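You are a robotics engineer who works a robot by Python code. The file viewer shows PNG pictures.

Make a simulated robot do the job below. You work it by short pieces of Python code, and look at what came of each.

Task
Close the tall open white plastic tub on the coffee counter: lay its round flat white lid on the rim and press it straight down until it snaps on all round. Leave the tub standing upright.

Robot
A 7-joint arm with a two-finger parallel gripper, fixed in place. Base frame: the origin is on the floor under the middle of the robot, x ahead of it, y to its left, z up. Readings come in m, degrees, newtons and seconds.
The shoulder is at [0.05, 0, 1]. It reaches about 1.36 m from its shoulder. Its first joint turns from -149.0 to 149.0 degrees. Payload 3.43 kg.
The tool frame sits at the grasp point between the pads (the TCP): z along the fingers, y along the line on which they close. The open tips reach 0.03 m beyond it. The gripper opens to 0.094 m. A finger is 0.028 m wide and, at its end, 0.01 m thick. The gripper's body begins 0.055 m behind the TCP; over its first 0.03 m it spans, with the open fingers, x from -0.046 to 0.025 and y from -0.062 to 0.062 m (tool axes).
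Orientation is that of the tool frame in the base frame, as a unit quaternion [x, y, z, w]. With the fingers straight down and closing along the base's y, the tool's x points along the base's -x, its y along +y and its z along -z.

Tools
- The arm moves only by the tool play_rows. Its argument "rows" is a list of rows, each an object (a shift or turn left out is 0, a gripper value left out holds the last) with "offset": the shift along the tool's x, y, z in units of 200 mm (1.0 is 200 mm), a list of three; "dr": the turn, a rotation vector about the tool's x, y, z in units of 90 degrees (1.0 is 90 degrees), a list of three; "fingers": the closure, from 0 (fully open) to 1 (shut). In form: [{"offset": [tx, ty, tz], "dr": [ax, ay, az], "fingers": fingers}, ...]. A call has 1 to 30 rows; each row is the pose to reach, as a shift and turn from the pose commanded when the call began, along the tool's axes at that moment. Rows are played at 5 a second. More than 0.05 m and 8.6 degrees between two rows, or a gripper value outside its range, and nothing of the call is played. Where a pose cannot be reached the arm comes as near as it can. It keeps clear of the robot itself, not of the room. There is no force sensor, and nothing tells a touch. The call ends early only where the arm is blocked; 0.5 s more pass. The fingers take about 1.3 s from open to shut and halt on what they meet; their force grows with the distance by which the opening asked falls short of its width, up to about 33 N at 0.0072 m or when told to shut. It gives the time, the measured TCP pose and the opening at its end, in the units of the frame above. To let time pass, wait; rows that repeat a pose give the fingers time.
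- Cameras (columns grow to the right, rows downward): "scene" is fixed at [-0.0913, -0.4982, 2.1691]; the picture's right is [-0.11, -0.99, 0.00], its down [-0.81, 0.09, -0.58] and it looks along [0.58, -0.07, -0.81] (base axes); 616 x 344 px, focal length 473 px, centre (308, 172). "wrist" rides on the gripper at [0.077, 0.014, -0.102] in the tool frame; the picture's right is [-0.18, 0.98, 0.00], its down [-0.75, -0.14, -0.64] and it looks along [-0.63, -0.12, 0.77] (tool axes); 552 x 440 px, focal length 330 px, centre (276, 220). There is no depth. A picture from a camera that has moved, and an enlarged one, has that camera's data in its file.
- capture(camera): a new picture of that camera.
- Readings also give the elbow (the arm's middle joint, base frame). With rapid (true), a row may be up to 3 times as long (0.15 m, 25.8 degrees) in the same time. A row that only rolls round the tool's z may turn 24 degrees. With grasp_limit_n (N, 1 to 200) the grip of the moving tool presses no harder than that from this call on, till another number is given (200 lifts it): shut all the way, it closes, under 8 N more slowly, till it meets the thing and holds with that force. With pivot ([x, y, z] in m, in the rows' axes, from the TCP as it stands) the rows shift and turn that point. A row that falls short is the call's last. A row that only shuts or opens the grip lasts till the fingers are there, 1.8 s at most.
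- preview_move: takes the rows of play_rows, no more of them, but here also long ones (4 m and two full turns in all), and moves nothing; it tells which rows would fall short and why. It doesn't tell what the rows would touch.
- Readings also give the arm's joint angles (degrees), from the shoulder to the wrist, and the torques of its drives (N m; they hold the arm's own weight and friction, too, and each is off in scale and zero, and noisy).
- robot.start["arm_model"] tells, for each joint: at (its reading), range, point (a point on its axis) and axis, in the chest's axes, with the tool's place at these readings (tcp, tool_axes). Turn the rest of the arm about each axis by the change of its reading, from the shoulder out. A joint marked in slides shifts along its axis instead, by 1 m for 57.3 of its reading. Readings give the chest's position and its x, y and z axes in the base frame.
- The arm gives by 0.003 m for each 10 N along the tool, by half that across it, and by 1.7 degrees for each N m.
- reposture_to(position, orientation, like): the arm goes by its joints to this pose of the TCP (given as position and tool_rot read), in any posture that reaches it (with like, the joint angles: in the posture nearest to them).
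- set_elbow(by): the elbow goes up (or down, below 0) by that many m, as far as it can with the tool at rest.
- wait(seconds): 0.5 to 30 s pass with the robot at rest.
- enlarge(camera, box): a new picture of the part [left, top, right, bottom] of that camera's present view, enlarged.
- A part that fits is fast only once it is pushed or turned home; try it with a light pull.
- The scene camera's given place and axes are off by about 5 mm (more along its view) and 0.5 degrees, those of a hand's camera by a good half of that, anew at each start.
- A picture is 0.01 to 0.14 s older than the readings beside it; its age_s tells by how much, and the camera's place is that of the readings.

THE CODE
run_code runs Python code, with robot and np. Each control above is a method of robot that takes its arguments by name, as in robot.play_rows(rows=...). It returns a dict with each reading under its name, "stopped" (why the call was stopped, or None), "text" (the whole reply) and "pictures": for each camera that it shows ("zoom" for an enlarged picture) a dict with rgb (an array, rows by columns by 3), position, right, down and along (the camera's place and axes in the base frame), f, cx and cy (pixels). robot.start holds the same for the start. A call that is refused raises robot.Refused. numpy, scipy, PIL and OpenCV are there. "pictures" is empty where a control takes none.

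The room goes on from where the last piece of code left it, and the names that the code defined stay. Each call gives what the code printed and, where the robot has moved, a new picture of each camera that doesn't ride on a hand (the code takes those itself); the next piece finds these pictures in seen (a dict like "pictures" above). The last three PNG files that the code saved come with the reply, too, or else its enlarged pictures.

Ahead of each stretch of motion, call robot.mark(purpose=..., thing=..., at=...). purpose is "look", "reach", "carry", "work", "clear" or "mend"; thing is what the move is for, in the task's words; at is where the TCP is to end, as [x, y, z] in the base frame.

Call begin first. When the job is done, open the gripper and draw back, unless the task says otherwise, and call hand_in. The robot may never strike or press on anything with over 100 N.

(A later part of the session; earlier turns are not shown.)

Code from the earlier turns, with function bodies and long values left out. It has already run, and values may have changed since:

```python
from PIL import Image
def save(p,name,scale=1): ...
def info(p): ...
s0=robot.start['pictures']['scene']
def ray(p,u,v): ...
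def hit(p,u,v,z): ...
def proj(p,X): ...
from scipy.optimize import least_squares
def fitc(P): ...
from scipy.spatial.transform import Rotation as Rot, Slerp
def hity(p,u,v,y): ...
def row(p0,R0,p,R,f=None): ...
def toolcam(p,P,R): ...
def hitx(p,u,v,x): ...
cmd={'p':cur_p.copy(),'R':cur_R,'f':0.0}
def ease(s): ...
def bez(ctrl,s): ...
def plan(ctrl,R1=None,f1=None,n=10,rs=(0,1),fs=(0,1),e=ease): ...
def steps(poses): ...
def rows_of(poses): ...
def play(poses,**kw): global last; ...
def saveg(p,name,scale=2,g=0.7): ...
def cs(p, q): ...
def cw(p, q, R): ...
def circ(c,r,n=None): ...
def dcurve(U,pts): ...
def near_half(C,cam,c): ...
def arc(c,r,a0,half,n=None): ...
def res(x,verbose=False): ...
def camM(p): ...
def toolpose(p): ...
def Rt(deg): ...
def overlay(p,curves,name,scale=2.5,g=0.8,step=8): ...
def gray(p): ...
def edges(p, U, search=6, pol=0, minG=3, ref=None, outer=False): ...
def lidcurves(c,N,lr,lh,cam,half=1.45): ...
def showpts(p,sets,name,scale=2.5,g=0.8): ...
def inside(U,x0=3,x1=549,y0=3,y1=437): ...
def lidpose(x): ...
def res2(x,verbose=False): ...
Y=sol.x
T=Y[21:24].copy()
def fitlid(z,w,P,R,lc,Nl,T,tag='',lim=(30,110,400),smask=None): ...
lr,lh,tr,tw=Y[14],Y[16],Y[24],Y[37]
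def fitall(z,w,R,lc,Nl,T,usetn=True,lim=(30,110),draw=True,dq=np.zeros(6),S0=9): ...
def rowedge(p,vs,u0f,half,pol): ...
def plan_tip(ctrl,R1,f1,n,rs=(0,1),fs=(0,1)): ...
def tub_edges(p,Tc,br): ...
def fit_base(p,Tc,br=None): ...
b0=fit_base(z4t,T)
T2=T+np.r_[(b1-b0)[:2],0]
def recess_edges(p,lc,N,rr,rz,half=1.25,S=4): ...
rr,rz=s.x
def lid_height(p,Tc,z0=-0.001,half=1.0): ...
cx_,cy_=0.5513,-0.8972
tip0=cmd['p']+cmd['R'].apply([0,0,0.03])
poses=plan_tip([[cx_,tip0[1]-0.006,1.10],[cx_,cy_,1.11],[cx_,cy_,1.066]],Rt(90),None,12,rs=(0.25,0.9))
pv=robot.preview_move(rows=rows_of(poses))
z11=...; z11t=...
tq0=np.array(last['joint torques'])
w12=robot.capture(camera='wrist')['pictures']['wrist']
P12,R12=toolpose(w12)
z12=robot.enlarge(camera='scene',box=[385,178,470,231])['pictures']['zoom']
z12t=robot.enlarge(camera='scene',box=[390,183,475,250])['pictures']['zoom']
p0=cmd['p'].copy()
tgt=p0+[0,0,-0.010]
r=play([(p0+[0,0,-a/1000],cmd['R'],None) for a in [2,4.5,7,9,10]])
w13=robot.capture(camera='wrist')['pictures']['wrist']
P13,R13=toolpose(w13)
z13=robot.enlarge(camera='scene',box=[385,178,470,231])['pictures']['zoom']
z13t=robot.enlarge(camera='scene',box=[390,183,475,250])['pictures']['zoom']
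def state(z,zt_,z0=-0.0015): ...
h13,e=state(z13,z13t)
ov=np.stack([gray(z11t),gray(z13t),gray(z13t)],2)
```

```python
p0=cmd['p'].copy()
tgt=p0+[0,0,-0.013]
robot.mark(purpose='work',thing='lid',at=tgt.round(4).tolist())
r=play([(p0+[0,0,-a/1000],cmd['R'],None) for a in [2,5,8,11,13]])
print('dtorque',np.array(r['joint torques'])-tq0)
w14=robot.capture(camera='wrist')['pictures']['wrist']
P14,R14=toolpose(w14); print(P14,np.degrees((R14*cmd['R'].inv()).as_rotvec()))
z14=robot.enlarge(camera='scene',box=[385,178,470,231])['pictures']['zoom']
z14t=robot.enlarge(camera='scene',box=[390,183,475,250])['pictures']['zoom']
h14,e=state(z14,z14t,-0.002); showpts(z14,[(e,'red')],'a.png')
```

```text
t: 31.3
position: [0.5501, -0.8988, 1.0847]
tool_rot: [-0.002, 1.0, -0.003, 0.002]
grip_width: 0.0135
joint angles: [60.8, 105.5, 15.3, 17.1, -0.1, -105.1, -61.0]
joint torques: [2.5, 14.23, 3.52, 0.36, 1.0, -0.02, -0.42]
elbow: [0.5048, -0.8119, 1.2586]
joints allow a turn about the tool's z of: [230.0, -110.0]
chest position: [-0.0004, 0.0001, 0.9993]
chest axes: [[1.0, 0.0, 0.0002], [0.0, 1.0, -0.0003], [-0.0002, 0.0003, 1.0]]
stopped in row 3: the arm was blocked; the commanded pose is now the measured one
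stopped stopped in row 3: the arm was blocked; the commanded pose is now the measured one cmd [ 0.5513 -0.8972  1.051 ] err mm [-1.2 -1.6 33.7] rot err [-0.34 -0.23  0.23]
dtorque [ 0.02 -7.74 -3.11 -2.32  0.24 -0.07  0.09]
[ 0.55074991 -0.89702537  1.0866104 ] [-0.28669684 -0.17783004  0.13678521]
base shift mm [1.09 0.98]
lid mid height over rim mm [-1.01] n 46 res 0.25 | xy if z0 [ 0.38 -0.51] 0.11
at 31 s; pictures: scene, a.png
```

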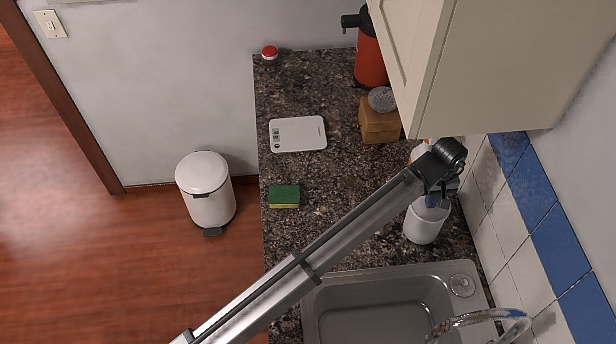

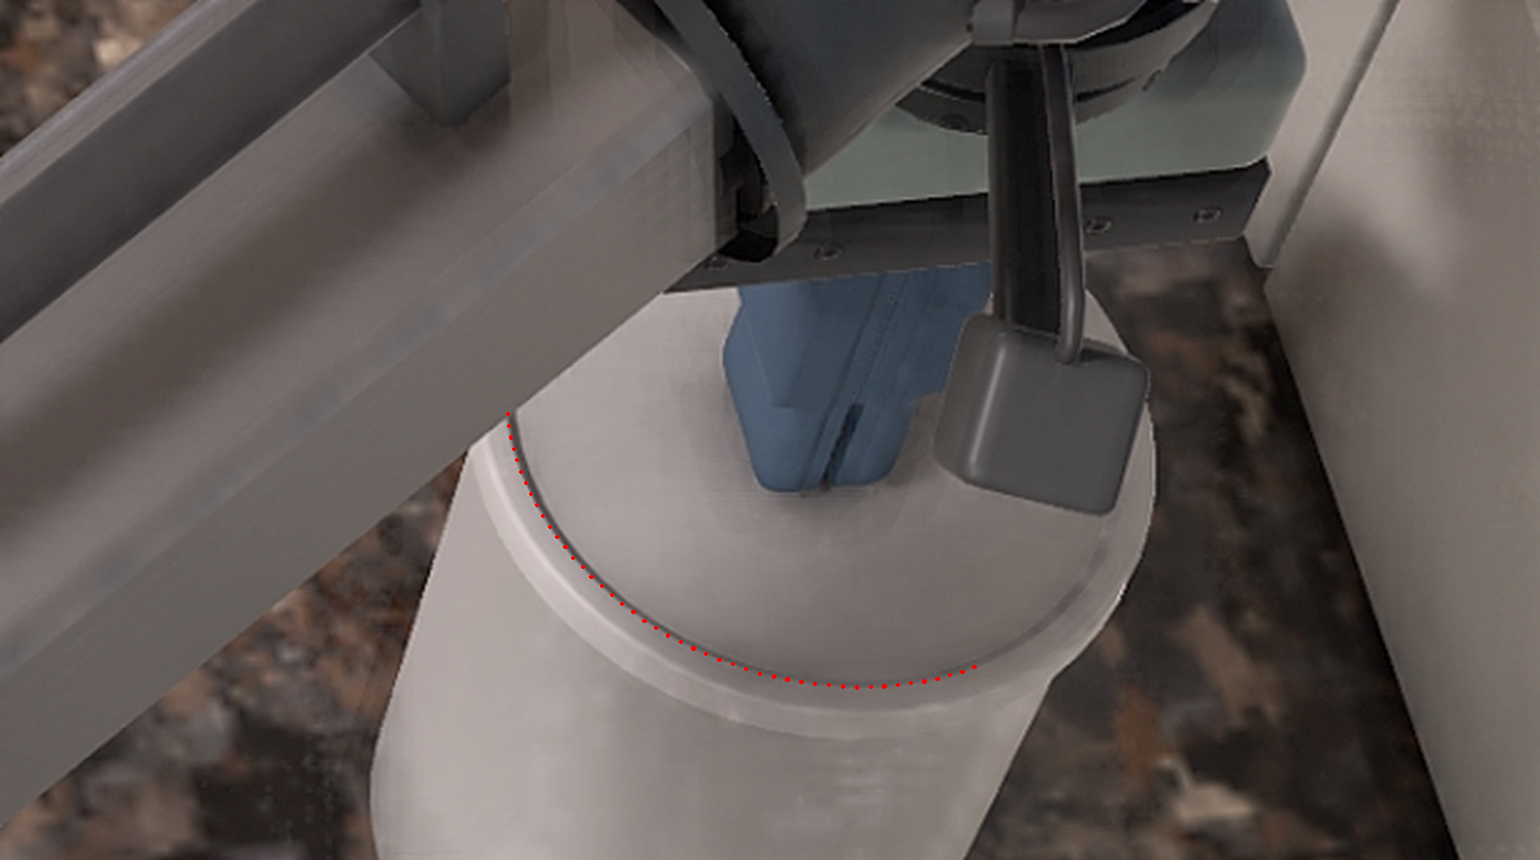

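```python
cmd['p']=np.array(last['position']); cmd['R']=Rot.from_quat(last['tool_rot']); cmd['f']=1-0.0135/0.0942
b=fit_base(z14t,T2,b0[2]); T3=T+np.r_[(b-b0)[:2],0]; print(T3)
tx=T3[0]; tip0=cmd['p']+cmd['R'].apply([0,0,0.03]); ty=T3[1]+0.0543+0.010
poses=plan_tip([[tip0[0],tip0[1],1.12],[tx,-0.85,1.125],[tx,-0.812,1.11],[tx,ty,1.0575]],Rt(0),1-0.025/0.0942,22,rs=(0.12,0.92),fs=(0.3,0.7))
print(steps(poses))
for p,R,f in poses: print((p+R.apply([0,0,0.03])).round(3),'pad corner',(p+R.apply([0,0.0125,0.03])).round(4)[1:],'outer',(p+R.apply([0,0.023,0.03])).round(4)[1:],'wrist',(p+R.apply([0,0,-0.2])).round(3)[1:])
pv=robot.preview_move(rows=rows_of(poses)); print(pv['text'])
if 'every row is in reach' in pv['text'] and steps(poses)[1]<8.5:
    robot.mark(purpose='reach',thing='lid',at=poses[-1][0].round(4).tolist())
    r=play(poses)
    w15=robot.enlarge(camera='wrist',box=[180,0,380,220])['pictures']['zoom']; saveg(w15,'b.png',2.5,0.8)
    P15,R15=toolpose(w15); print(P15,np.degrees((R15*cmd['R'].inv()).as_rotvec()))
    z15=robot.enlarge(camera='scene',box=[385,178,470,231])['pictures']['zoom']
    z15t=robot.enlarge(camera='scene',box=[390,183,475,250])['pictures']['zoom']
    h15,e=state(z15,z15t); showpts(z15,[(e,'red')],'a.png')
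```

```text
[ 0.55202779 -0.89835198  1.05305411]
(np.float64(0.01157539658204612), np.float64(7.6326170294572755))
[ 0.55  -0.899  1.056] pad corner [-0.8865  1.0562] outer [-0.876   1.0561] wrist [-0.898  1.286]
[ 0.55  -0.899  1.061] pad corner [-0.8863  1.0605] outer [-0.8758  1.0605] wrist [-0.897  1.291]
[ 0.55  -0.898  1.067] pad corner [-0.8858  1.0669] outer [-0.8753  1.0669] wrist [-0.896  1.297]
[ 0.55  -0.897  1.075] pad corner [-0.8844  1.0744] outer [-0.8739  1.0741] wrist [-0.889  1.305]
[ 0.55  -0.894  1.083] pad corner [-0.882   1.0821] outer [-0.8715  1.0812] wrist [-0.875  1.312]
[ 0.55  -0.891  1.091] pad corner [-0.8783  1.0893] outer [-0.8679  1.0877] wrist [-0.855  1.318]
[ 0.551 -0.885  1.099] pad corner [-0.8733  1.0955] outer [-0.8631  1.0929] wrist [-0.829  1.322]
[ 0.551 -0.879  1.104] pad corner [-0.8671  1.1001] outer [-0.8573  1.0965] wrist [-0.799  1.32 ]
[ 0.551 -0.871  1.109] pad corner [-0.8601  1.103 ] outer [-0.8508  1.0982] wrist [-0.767  1.314]
[ 0.551 -0.863  1.111] pad corner [-0.8528  1.104 ] outer [-0.8441  1.0981] wrist [-0.734  1.301]
[ 0.551 -0.855  1.111] pad corner [-0.8455  1.1031] outer [-0.8377  1.0961] wrist [-0.701  1.283]
[ 0.552 -0.847  1.11 ] pad corner [-0.8389  1.1004] outer [-0.832   1.0924] wrist [-0.672  1.259]
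[ 0.552 -0.84   1.107] pad corner [-0.8333  1.0961] outer [-0.8276  1.0873] wrist [-0.647  1.232]
[ 0.552 -0.835  1.102] pad corner [-0.8292  1.0905] outer [-0.8247  1.081 ] wrist [-0.628  1.202]
[ 0.552 -0.831  1.096] pad corner [-0.8268  1.0838] outer [-0.8233  1.0739] wrist [-0.614  1.171]
[ 0.552 -0.829  1.089] pad corner [-0.8259  1.0765] outer [-0.8235  1.0663] wrist [-0.605  1.141]
[ 0.552 -0.828  1.081] pad corner [-0.8265  1.069 ] outer [-0.825   1.0586] wrist [-0.6    1.113]
[ 0.552 -0.829  1.074] pad corner [-0.8281  1.0617] outer [-0.8274  1.0512] wrist [-0.6   1.09]
[ 0.552 -0.83   1.068] pad corner [-0.8302  1.0551] outer [-0.83    1.0446] wrist [-0.601  1.073]
[ 0.552 -0.832  1.062] pad corner [-0.8322  1.0498] outer [-0.8322  1.0393] wrist [-0.602  1.062]
[ 0.552 -0.834  1.059] pad corner [-0.8335  1.0463] outer [-0.8335  1.0358] wrist [-0.604  1.059]
[ 0.552 -0.834  1.058] pad corner [-0.8341  1.045 ] outer [-0.8341  1.0345] wrist [-0.604  1.058]
every row is in reach
t: 36.2
position: [0.5539, -0.8038, 1.0553]
tool_rot: [0.001, 0.708, -0.707, 0.001]
grip_width: 0.0247
joint angles: [50.2, 94.0, 7.5, 9.1, -85.2, -39.9, -6.2]
joint torques: [3.41, 16.66, 0.38, -1.14, -0.27, 0.14, -0.54]
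elbow: [0.4891, -0.5286, 1.0484]
joints allow a turn about the tool's z of: [180.0, -160.0]
chest position: [-0.0002, -0.0001, 0.9993]
chest axes: [[1.0, 0.0, 0.0], [0.0, 1.0, 0.0], [0.0, 0.0, 1.0]]
stopped None cmd [ 0.552  -0.8041  1.0575] err mm [ 1.9  0.3 -2.2] rot err [ 0.08 -0.16  0.  ]
[ 0.55374347 -0.80483148  1.0559575 ] [-0.05015259 -0.12515951  0.04176887]
base shift mm [1.11 0.46]
lid mid height over rim mm [-0.91] n 46 res 0.33 | xy if z0 [ 0.12 -0.44] 0.08
at 36 s; pictures: scene, b.png, a.png
```

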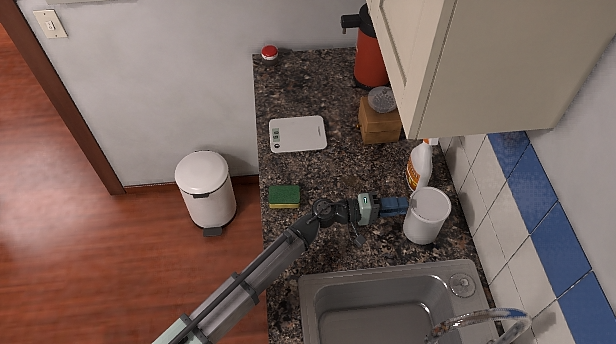

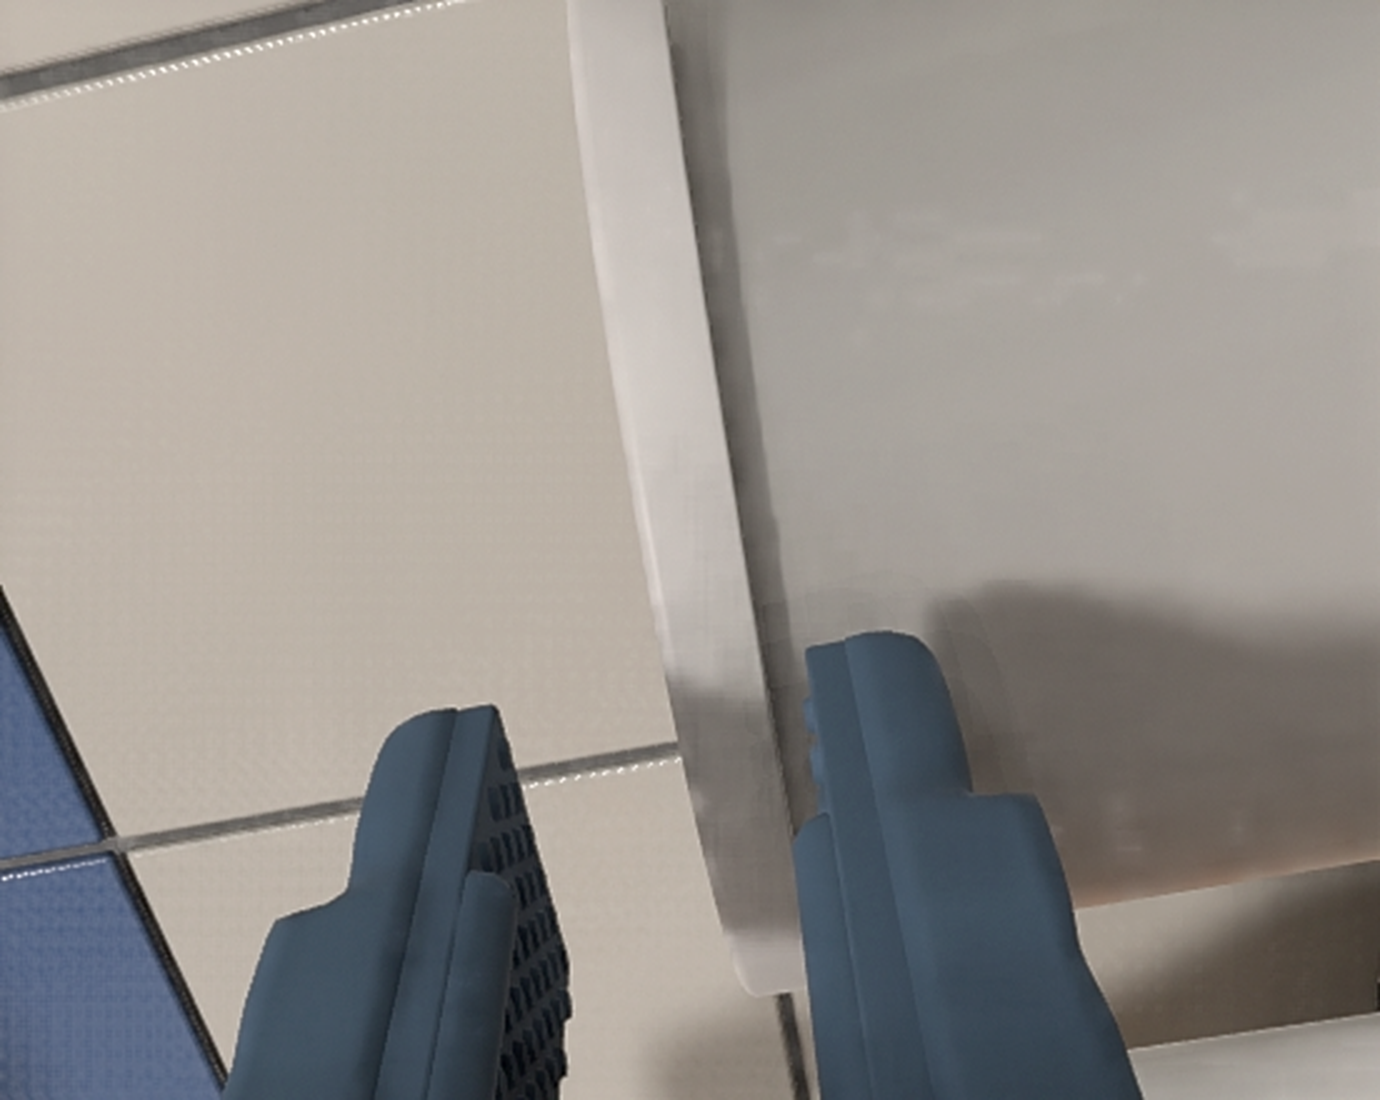

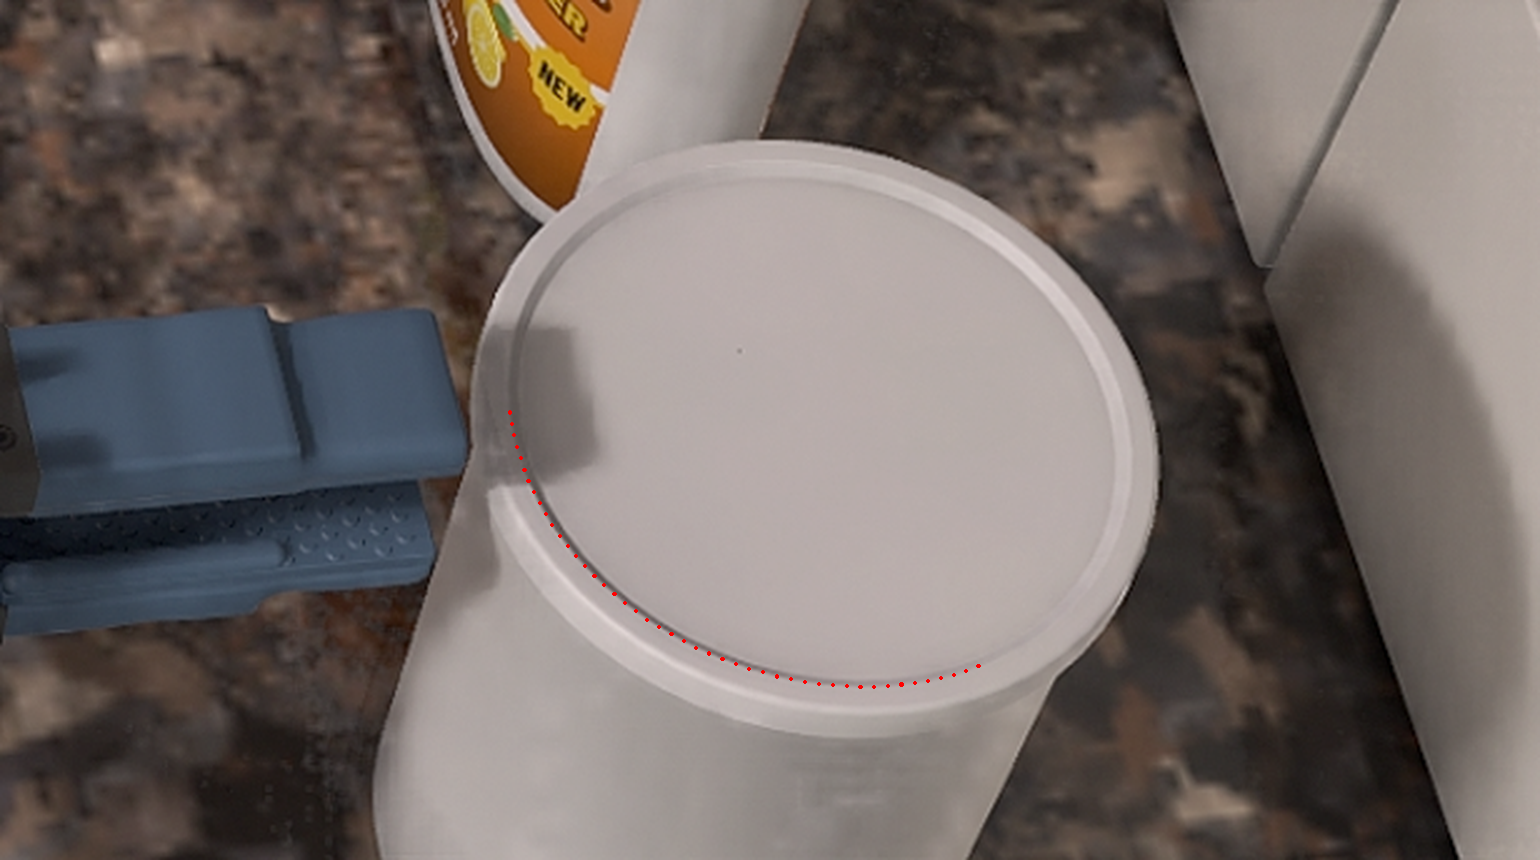

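```python
b=fit_base(z15t,T3,b0[2]); T4=T+np.r_[(b-b0)[:2],0]
qs,qw=Y[:6],Y[6:12]+Y[31:37]; c=cs(z15,qs); lcg=T4+[0,0,-0.001]; I=Rot.identity()
L=lidcurves(lcg,I,lr,lh,c); ref=proj(c,lcg)[0]; e={}
U=proj(c,L['ft'])[::10]; e['sft']=edges(z15,U[U[:,0]>ref[0]-25],4,-1,5,ref)
e['nt']=rowedge(w15,range(20,250,12),lambda v:np.interp(v*2.5,[0,200,400,620],[568,586,615,657])/2.5,4,1)
e['nb']=rowedge(w15,range(20,260,12),lambda v:np.interp(v*2.5,[0,200,400,650],[663,690,722,762])/2.5,4,-1)
e['in']=recess_edges(z15,lcg,I,rr,rz,1.0)
def f(x):
    N=Rot.from_rotvec([x[3],x[4],0]); cc=cw(w15,qw+x[5:11],R15); A=lidcurves(x[:3],N,lr,lh,c,1.6); B=lidcurves(x[:3],N,lr,lh,cc,1.4); o=[x[5:8]/0.0015,x[8:11]/np.radians(0.2),[(x[2]-lcg[2])/0.0003]]
    for k,cam,C in [('sft',c,A['ft']),('nt',cc,B['nt']),('nb',cc,B['nb']),('in',c,circ(x[:3]+N.apply([0,0,rz]),rr,N))]: o.append(dcurve(proj(cam,C),e[k]))
    return np.concatenate(o)
s=least_squares(f,np.r_[lcg,0,0,np.zeros(6)],x_scale=0.001,loss='soft_l1',f_scale=0.7); lc15=s.x[:3]; dq=s.x[5:]
print('lid-tub',((lc15-T4)*1000).round(2),np.degrees(s.x[3:5]).round(2),dq.round(4),np.median(np.abs(s.fun)))
o1,d1=ray(c,434/2.5,553/2.5); o2,d2=ray(cw(w15,qw+dq,R15),806/2.5,649/2.5)
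t=np.linalg.lstsq(np.stack([d1,-d2],1),o2-o1,rcond=None)[0]; print('tip corner - lid',((o1+t[0]*d1-lc15)*1000).round(1),((o2+t[1]*d2-lc15)*1000).round(1))
print('kin',((P15+R15.apply([0.014,0.0247/2+0.0008,0.0304])-lc15)*1000).round(1))
```

```text
lid-tub [-0.11 -0.27 -1.05] [ 0.06 -0.01] [ 0.0005 -0.0012 -0.001   0.0011  0.0002 -0.0002] 0.10856763069598857
tip corner - lid [-12.2  67.   -8.1] [-12.8  66.7  -8.4]
kin [-12.1  63.9  -9.2]
at 36 s; pictures: none, as the robot has not moved
```

```python
p0=cmd['p'].copy(); pre_pull=p0.copy()
offs=[(-2,0),(-6,0),(-9.5,0.3),(-11,1.2),(-11.2,3),(-11.7,4.6),(-12.2,5.6)]
tgt=p0+np.array([0,*offs[-1]])/1000
robot.mark(purpose='work',thing='lid',at=tgt.round(4).tolist())
r=play([(p0+np.array([0,a,b_])/1000,cmd['R'],None) for a,b_ in offs])
w16=robot.enlarge(camera='wrist',box=[180,0,380,220])['pictures']['zoom']; saveg(w16,'b.png',2.5,0.8)
z16=robot.enlarge(camera='scene',box=[385,178,470,231])['pictures']['zoom']
z16t=robot.enlarge(camera='scene',box=[390,183,475,250])['pictures']['zoom']
h16,e=state(z16,z16t)
ov=np.stack([gray(z15t),gray(z16t),gray(z16t)],2); Image.fromarray(np.clip(ov*1.3,0,255).astype(np.uint8)).resize((1540,860),Image.LANCZOS).save('c.png')
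```

```text
t: 37.8
position: [0.5541, -0.8161, 1.0616]
tool_rot: [0.001, 0.708, -0.707, 0.001]
grip_width: 0.0248
joint angles: [50.7, 94.4, 7.7, 9.3, -84.6, -39.5, -6.9]
joint torques: [3.01, 16.96, 0.57, -1.9, -0.3, 0.16, -0.56]
elbow: [0.4895, -0.5367, 1.0536]
joints allow a turn about the tool's z of: [180.0, -160.0]
chest position: [-0.0002, -0.0001, 0.9993]
chest axes: [[1.0, 0.0, 0.0], [0.0, 1.0, 0.0], [0.0, 0.0, 1.0]]
stopped None cmd [ 0.552  -0.8163  1.0631] err mm [ 2.1  0.2 -1.5] rot err [ 0.08 -0.16  0.  ]
base shift mm [1.57 2.66]
lid mid height over rim mm [-1.92] n 42 res 2.18 | xy if z0 [0.35 0.95] 1.81
at 38 s; pictures: scene, b.png, c.png
```

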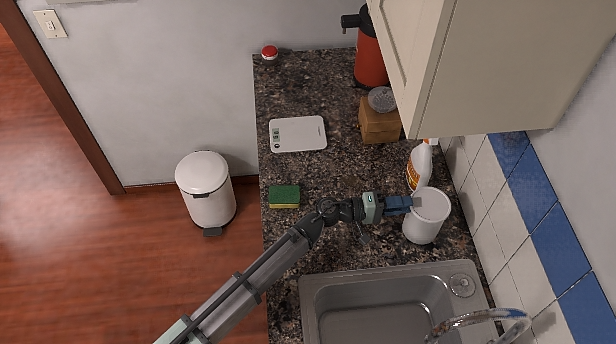

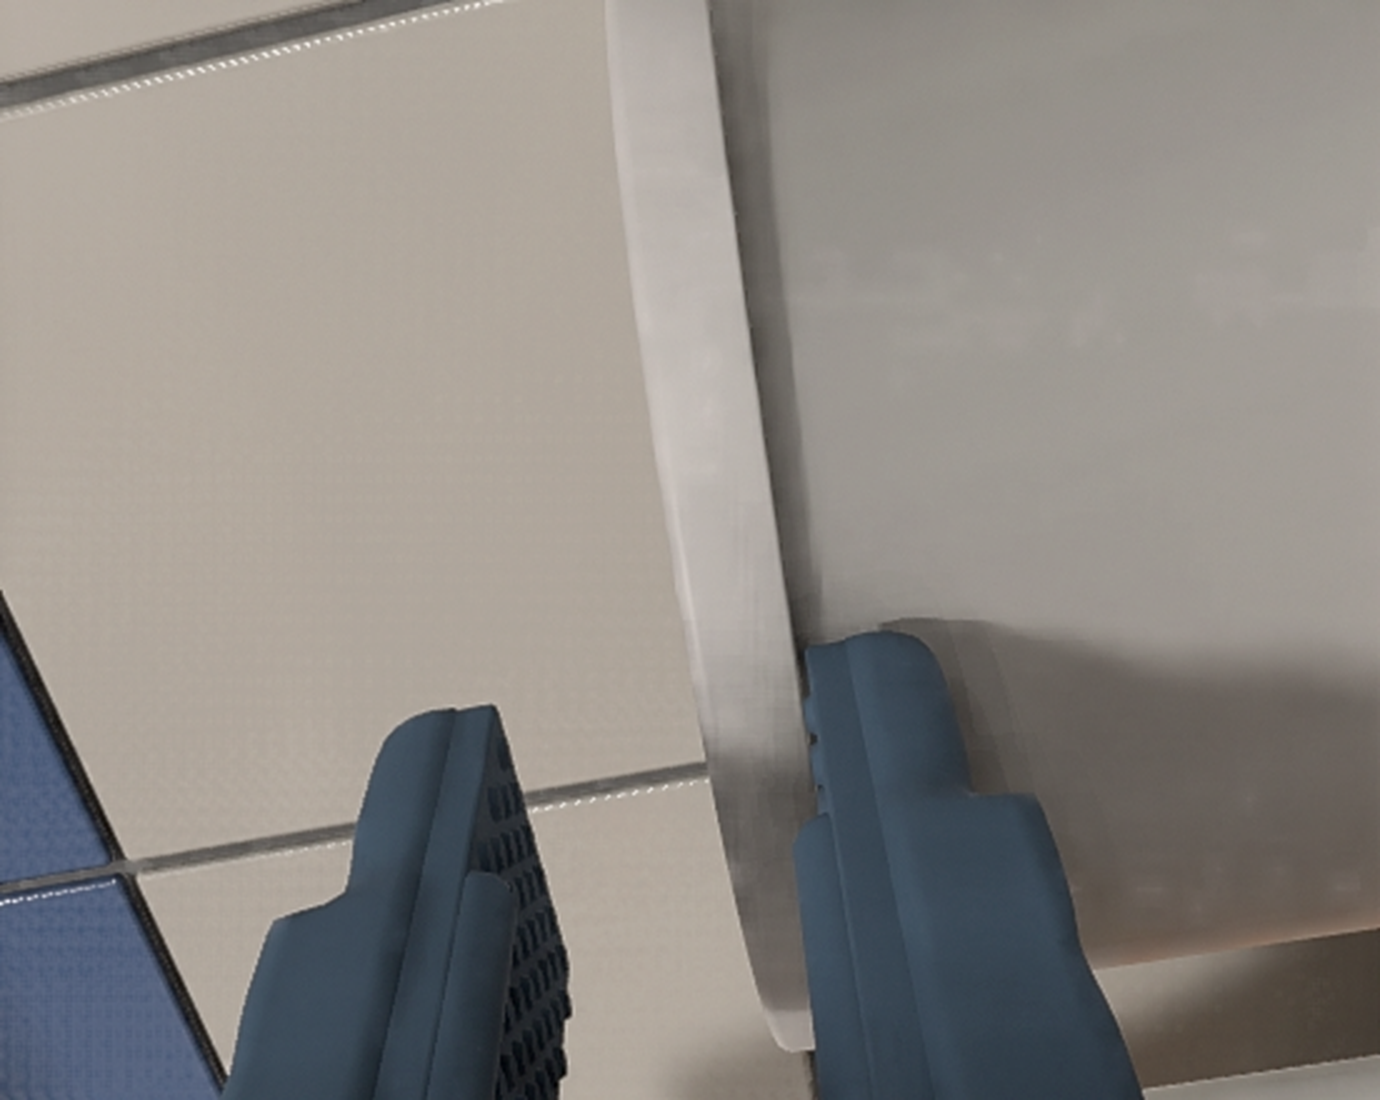

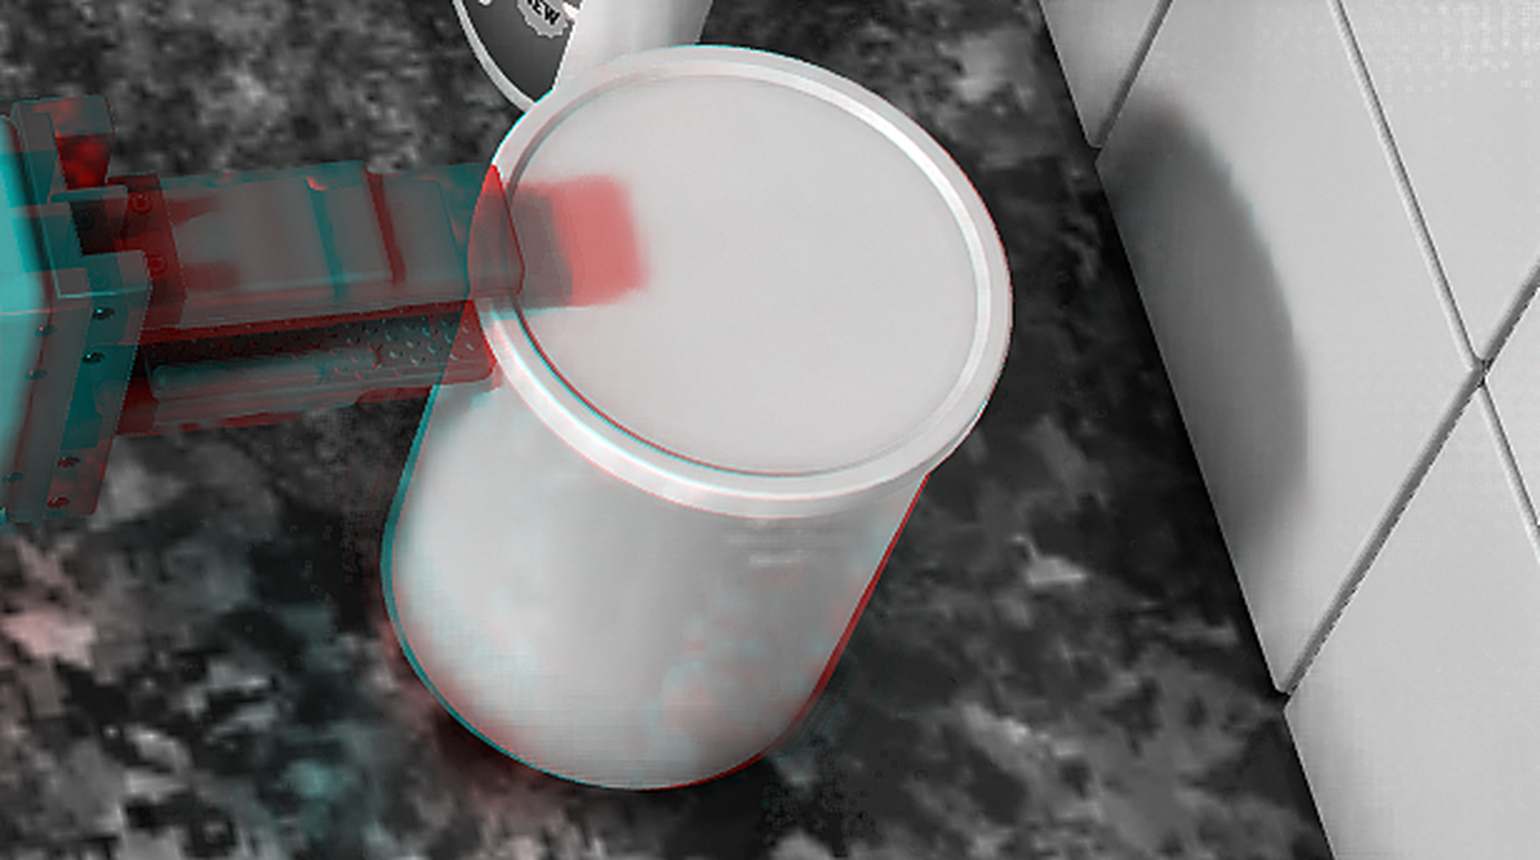

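```python
p0=cmd['p'].copy()
offs=[(0.6,-0.8),(1.8,-2.2),(3.5,-3.8),(7,-5.0),(15,-5.4),(30,-4),(52,1),(80,11),(112,26),(145,45),(173,63),(192,75),(200,80)]
fs=[None]*5+[0.62,0.46,0.3,0.15,0,0,0,0]
tgt=p0+np.array([0,*offs[-1]])/1000
poses=[(p0+np.array([0,a,b_])/1000,cmd['R'],f) for (a,b_),f in zip(offs,fs)]
print(steps(poses)); pv=robot.preview_move(rows=rows_of(poses)); print(pv['text'])
robot.mark(purpose='clear',thing='lid',at=tgt.round(4).tolist())
r=play(poses)
w17=robot.capture(camera='wrist')['pictures']['wrist']; saveg(w17,'b.png',2,0.8)
z17=robot.enlarge(camera='scene',box=[385,178,470,231])['pictures']['zoom']
z17t=robot.enlarge(camera='scene',box=[390,183,475,250])['pictures']['zoom']; saveg(z17t,'a.png',2,0.8)
h17,e=state(z17,z17t)
s17=robot.capture(camera='scene')['pictures']['scene']
ov=np.stack([gray(s0),gray(s17),gray(s17)],2); Image.fromarray(np.clip(ov*1.2,0,255).astype(np.uint8)).resize((1540,860),Image.LANCZOS).save('c.png')
```

```text
(np.float64(0.038078865529319515), np.float64(0.0))
every row is in reach
t: 40.8
position: [0.5529, -0.6161, 1.1429]
tool_rot: [0.0, 0.708, -0.706, 0.002]
grip_width: 0.0939
joint angles: [39.6, 102.4, 4.1, 5.6, -79.8, -51.5, -15.9]
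joint torques: [3.48, 12.17, 4.3, 2.03, -0.67, 0.23, -0.39]
elbow: [0.4766, -0.3533, 1.1228]
joints allow a turn about the tool's z of: [180.0, -150.0]
chest position: [-0.0002, -0.0001, 0.9993]
chest axes: [[1.0, 0.0, 0.0], [0.0, 1.0, 0.0], [0.0, 0.0, 1.0]]
stopped None cmd [ 0.552  -0.6163  1.1431] err mm [ 0.9  0.2 -0.2] rot err [ 0.16 -0.16  0.16]
base shift mm [1.12 3.02]
lid mid height over rim mm [-0.92] n 46 res 0.27 | xy if z0 [ 0.16 -0.38] 0.11
at 41 s; pictures: scene, b.png, a.png, c.png
```

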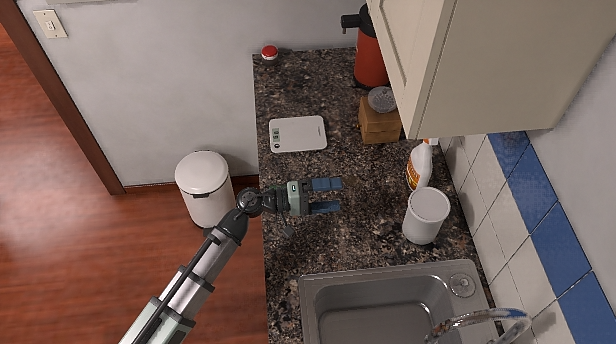

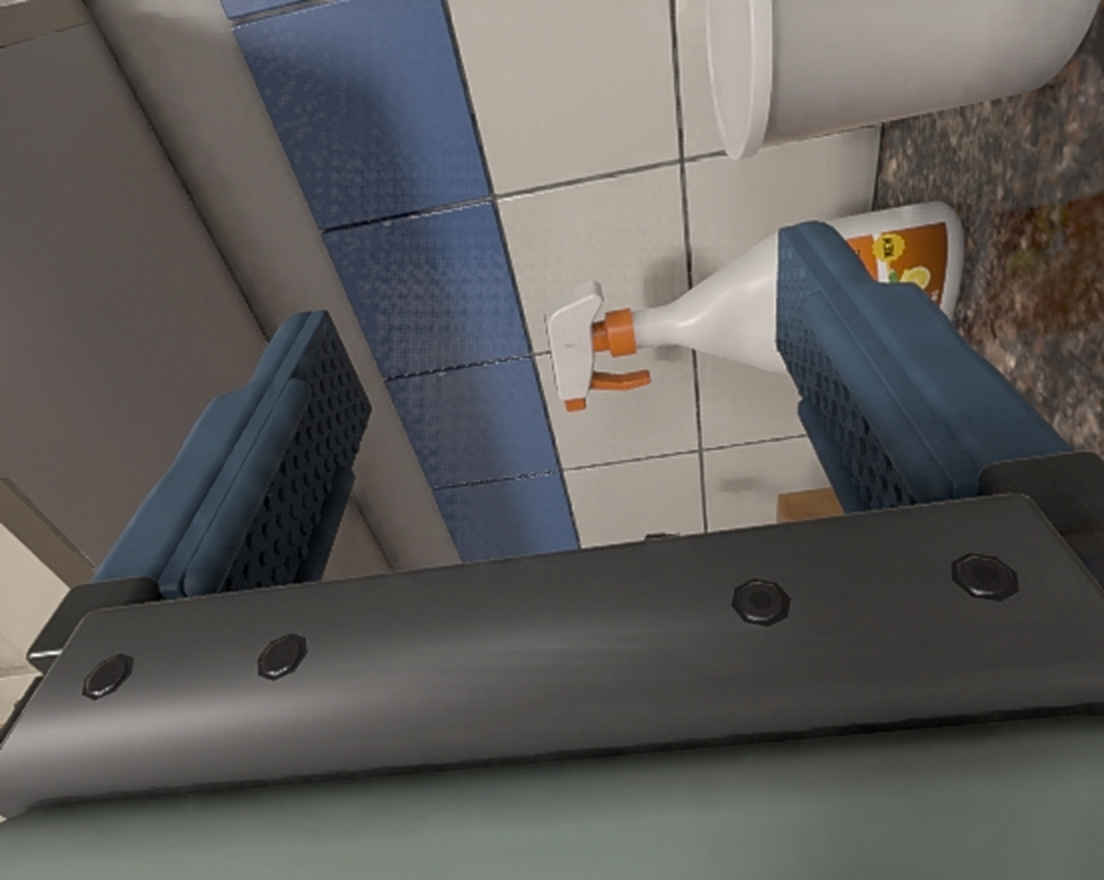

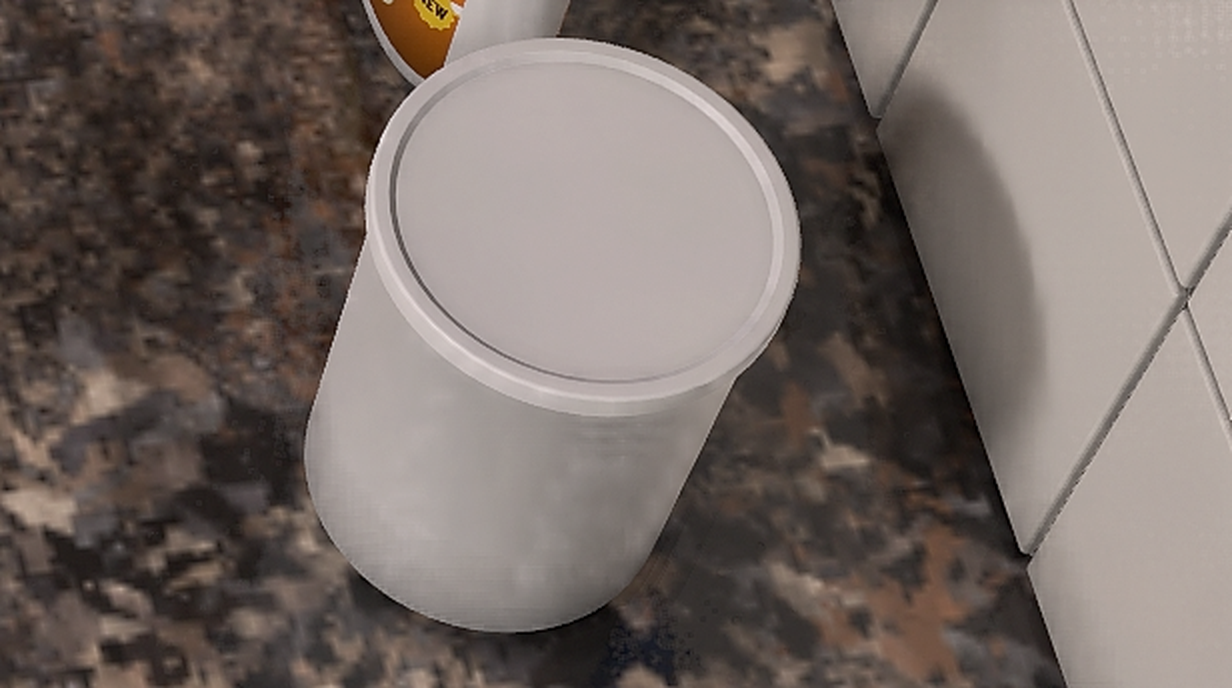

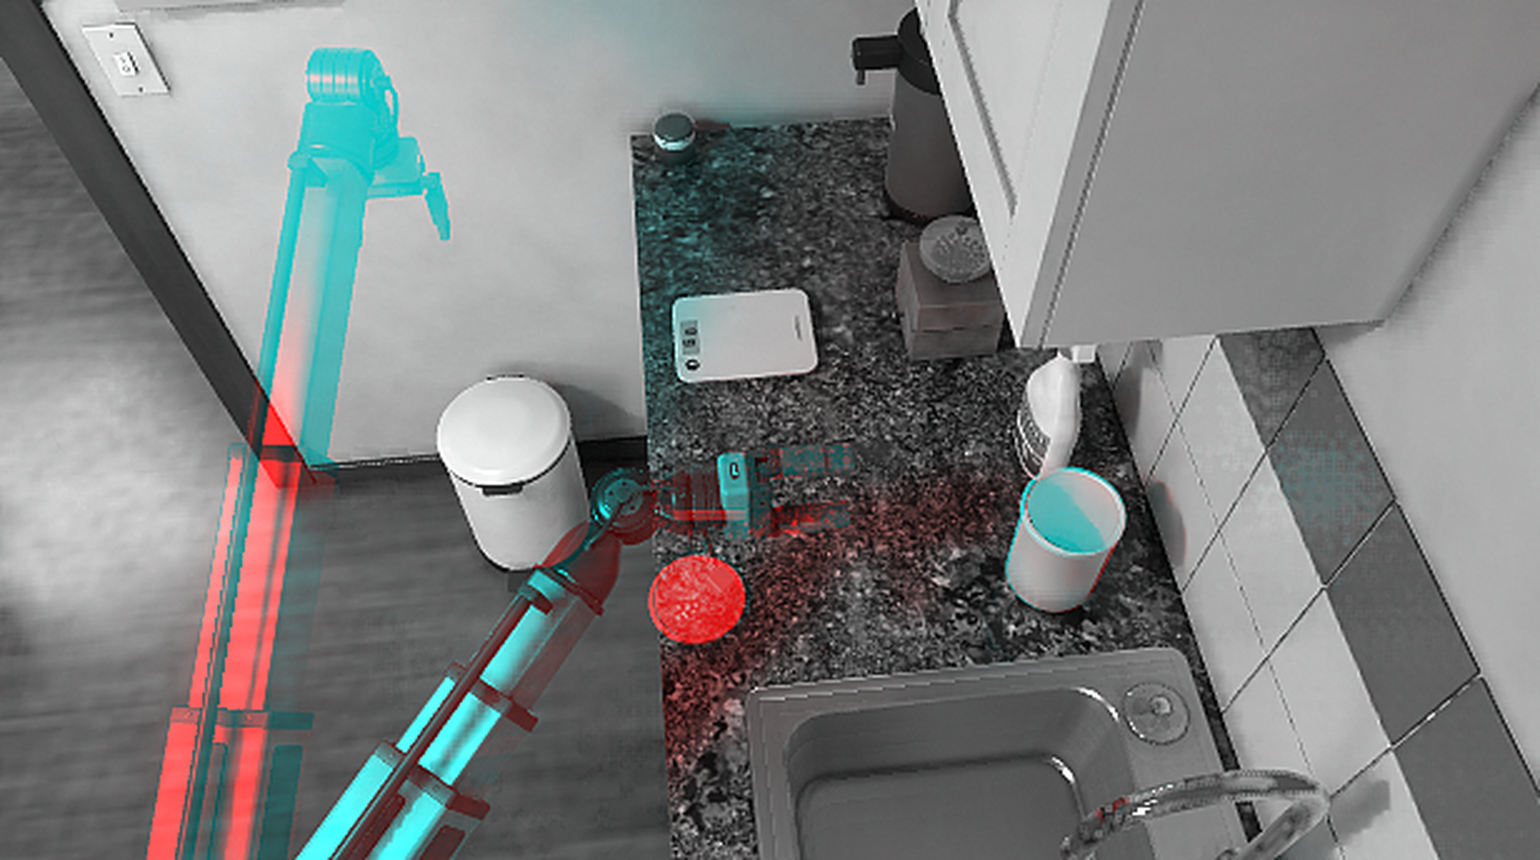

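Request:
hand_in()

```text
Handed in.
```

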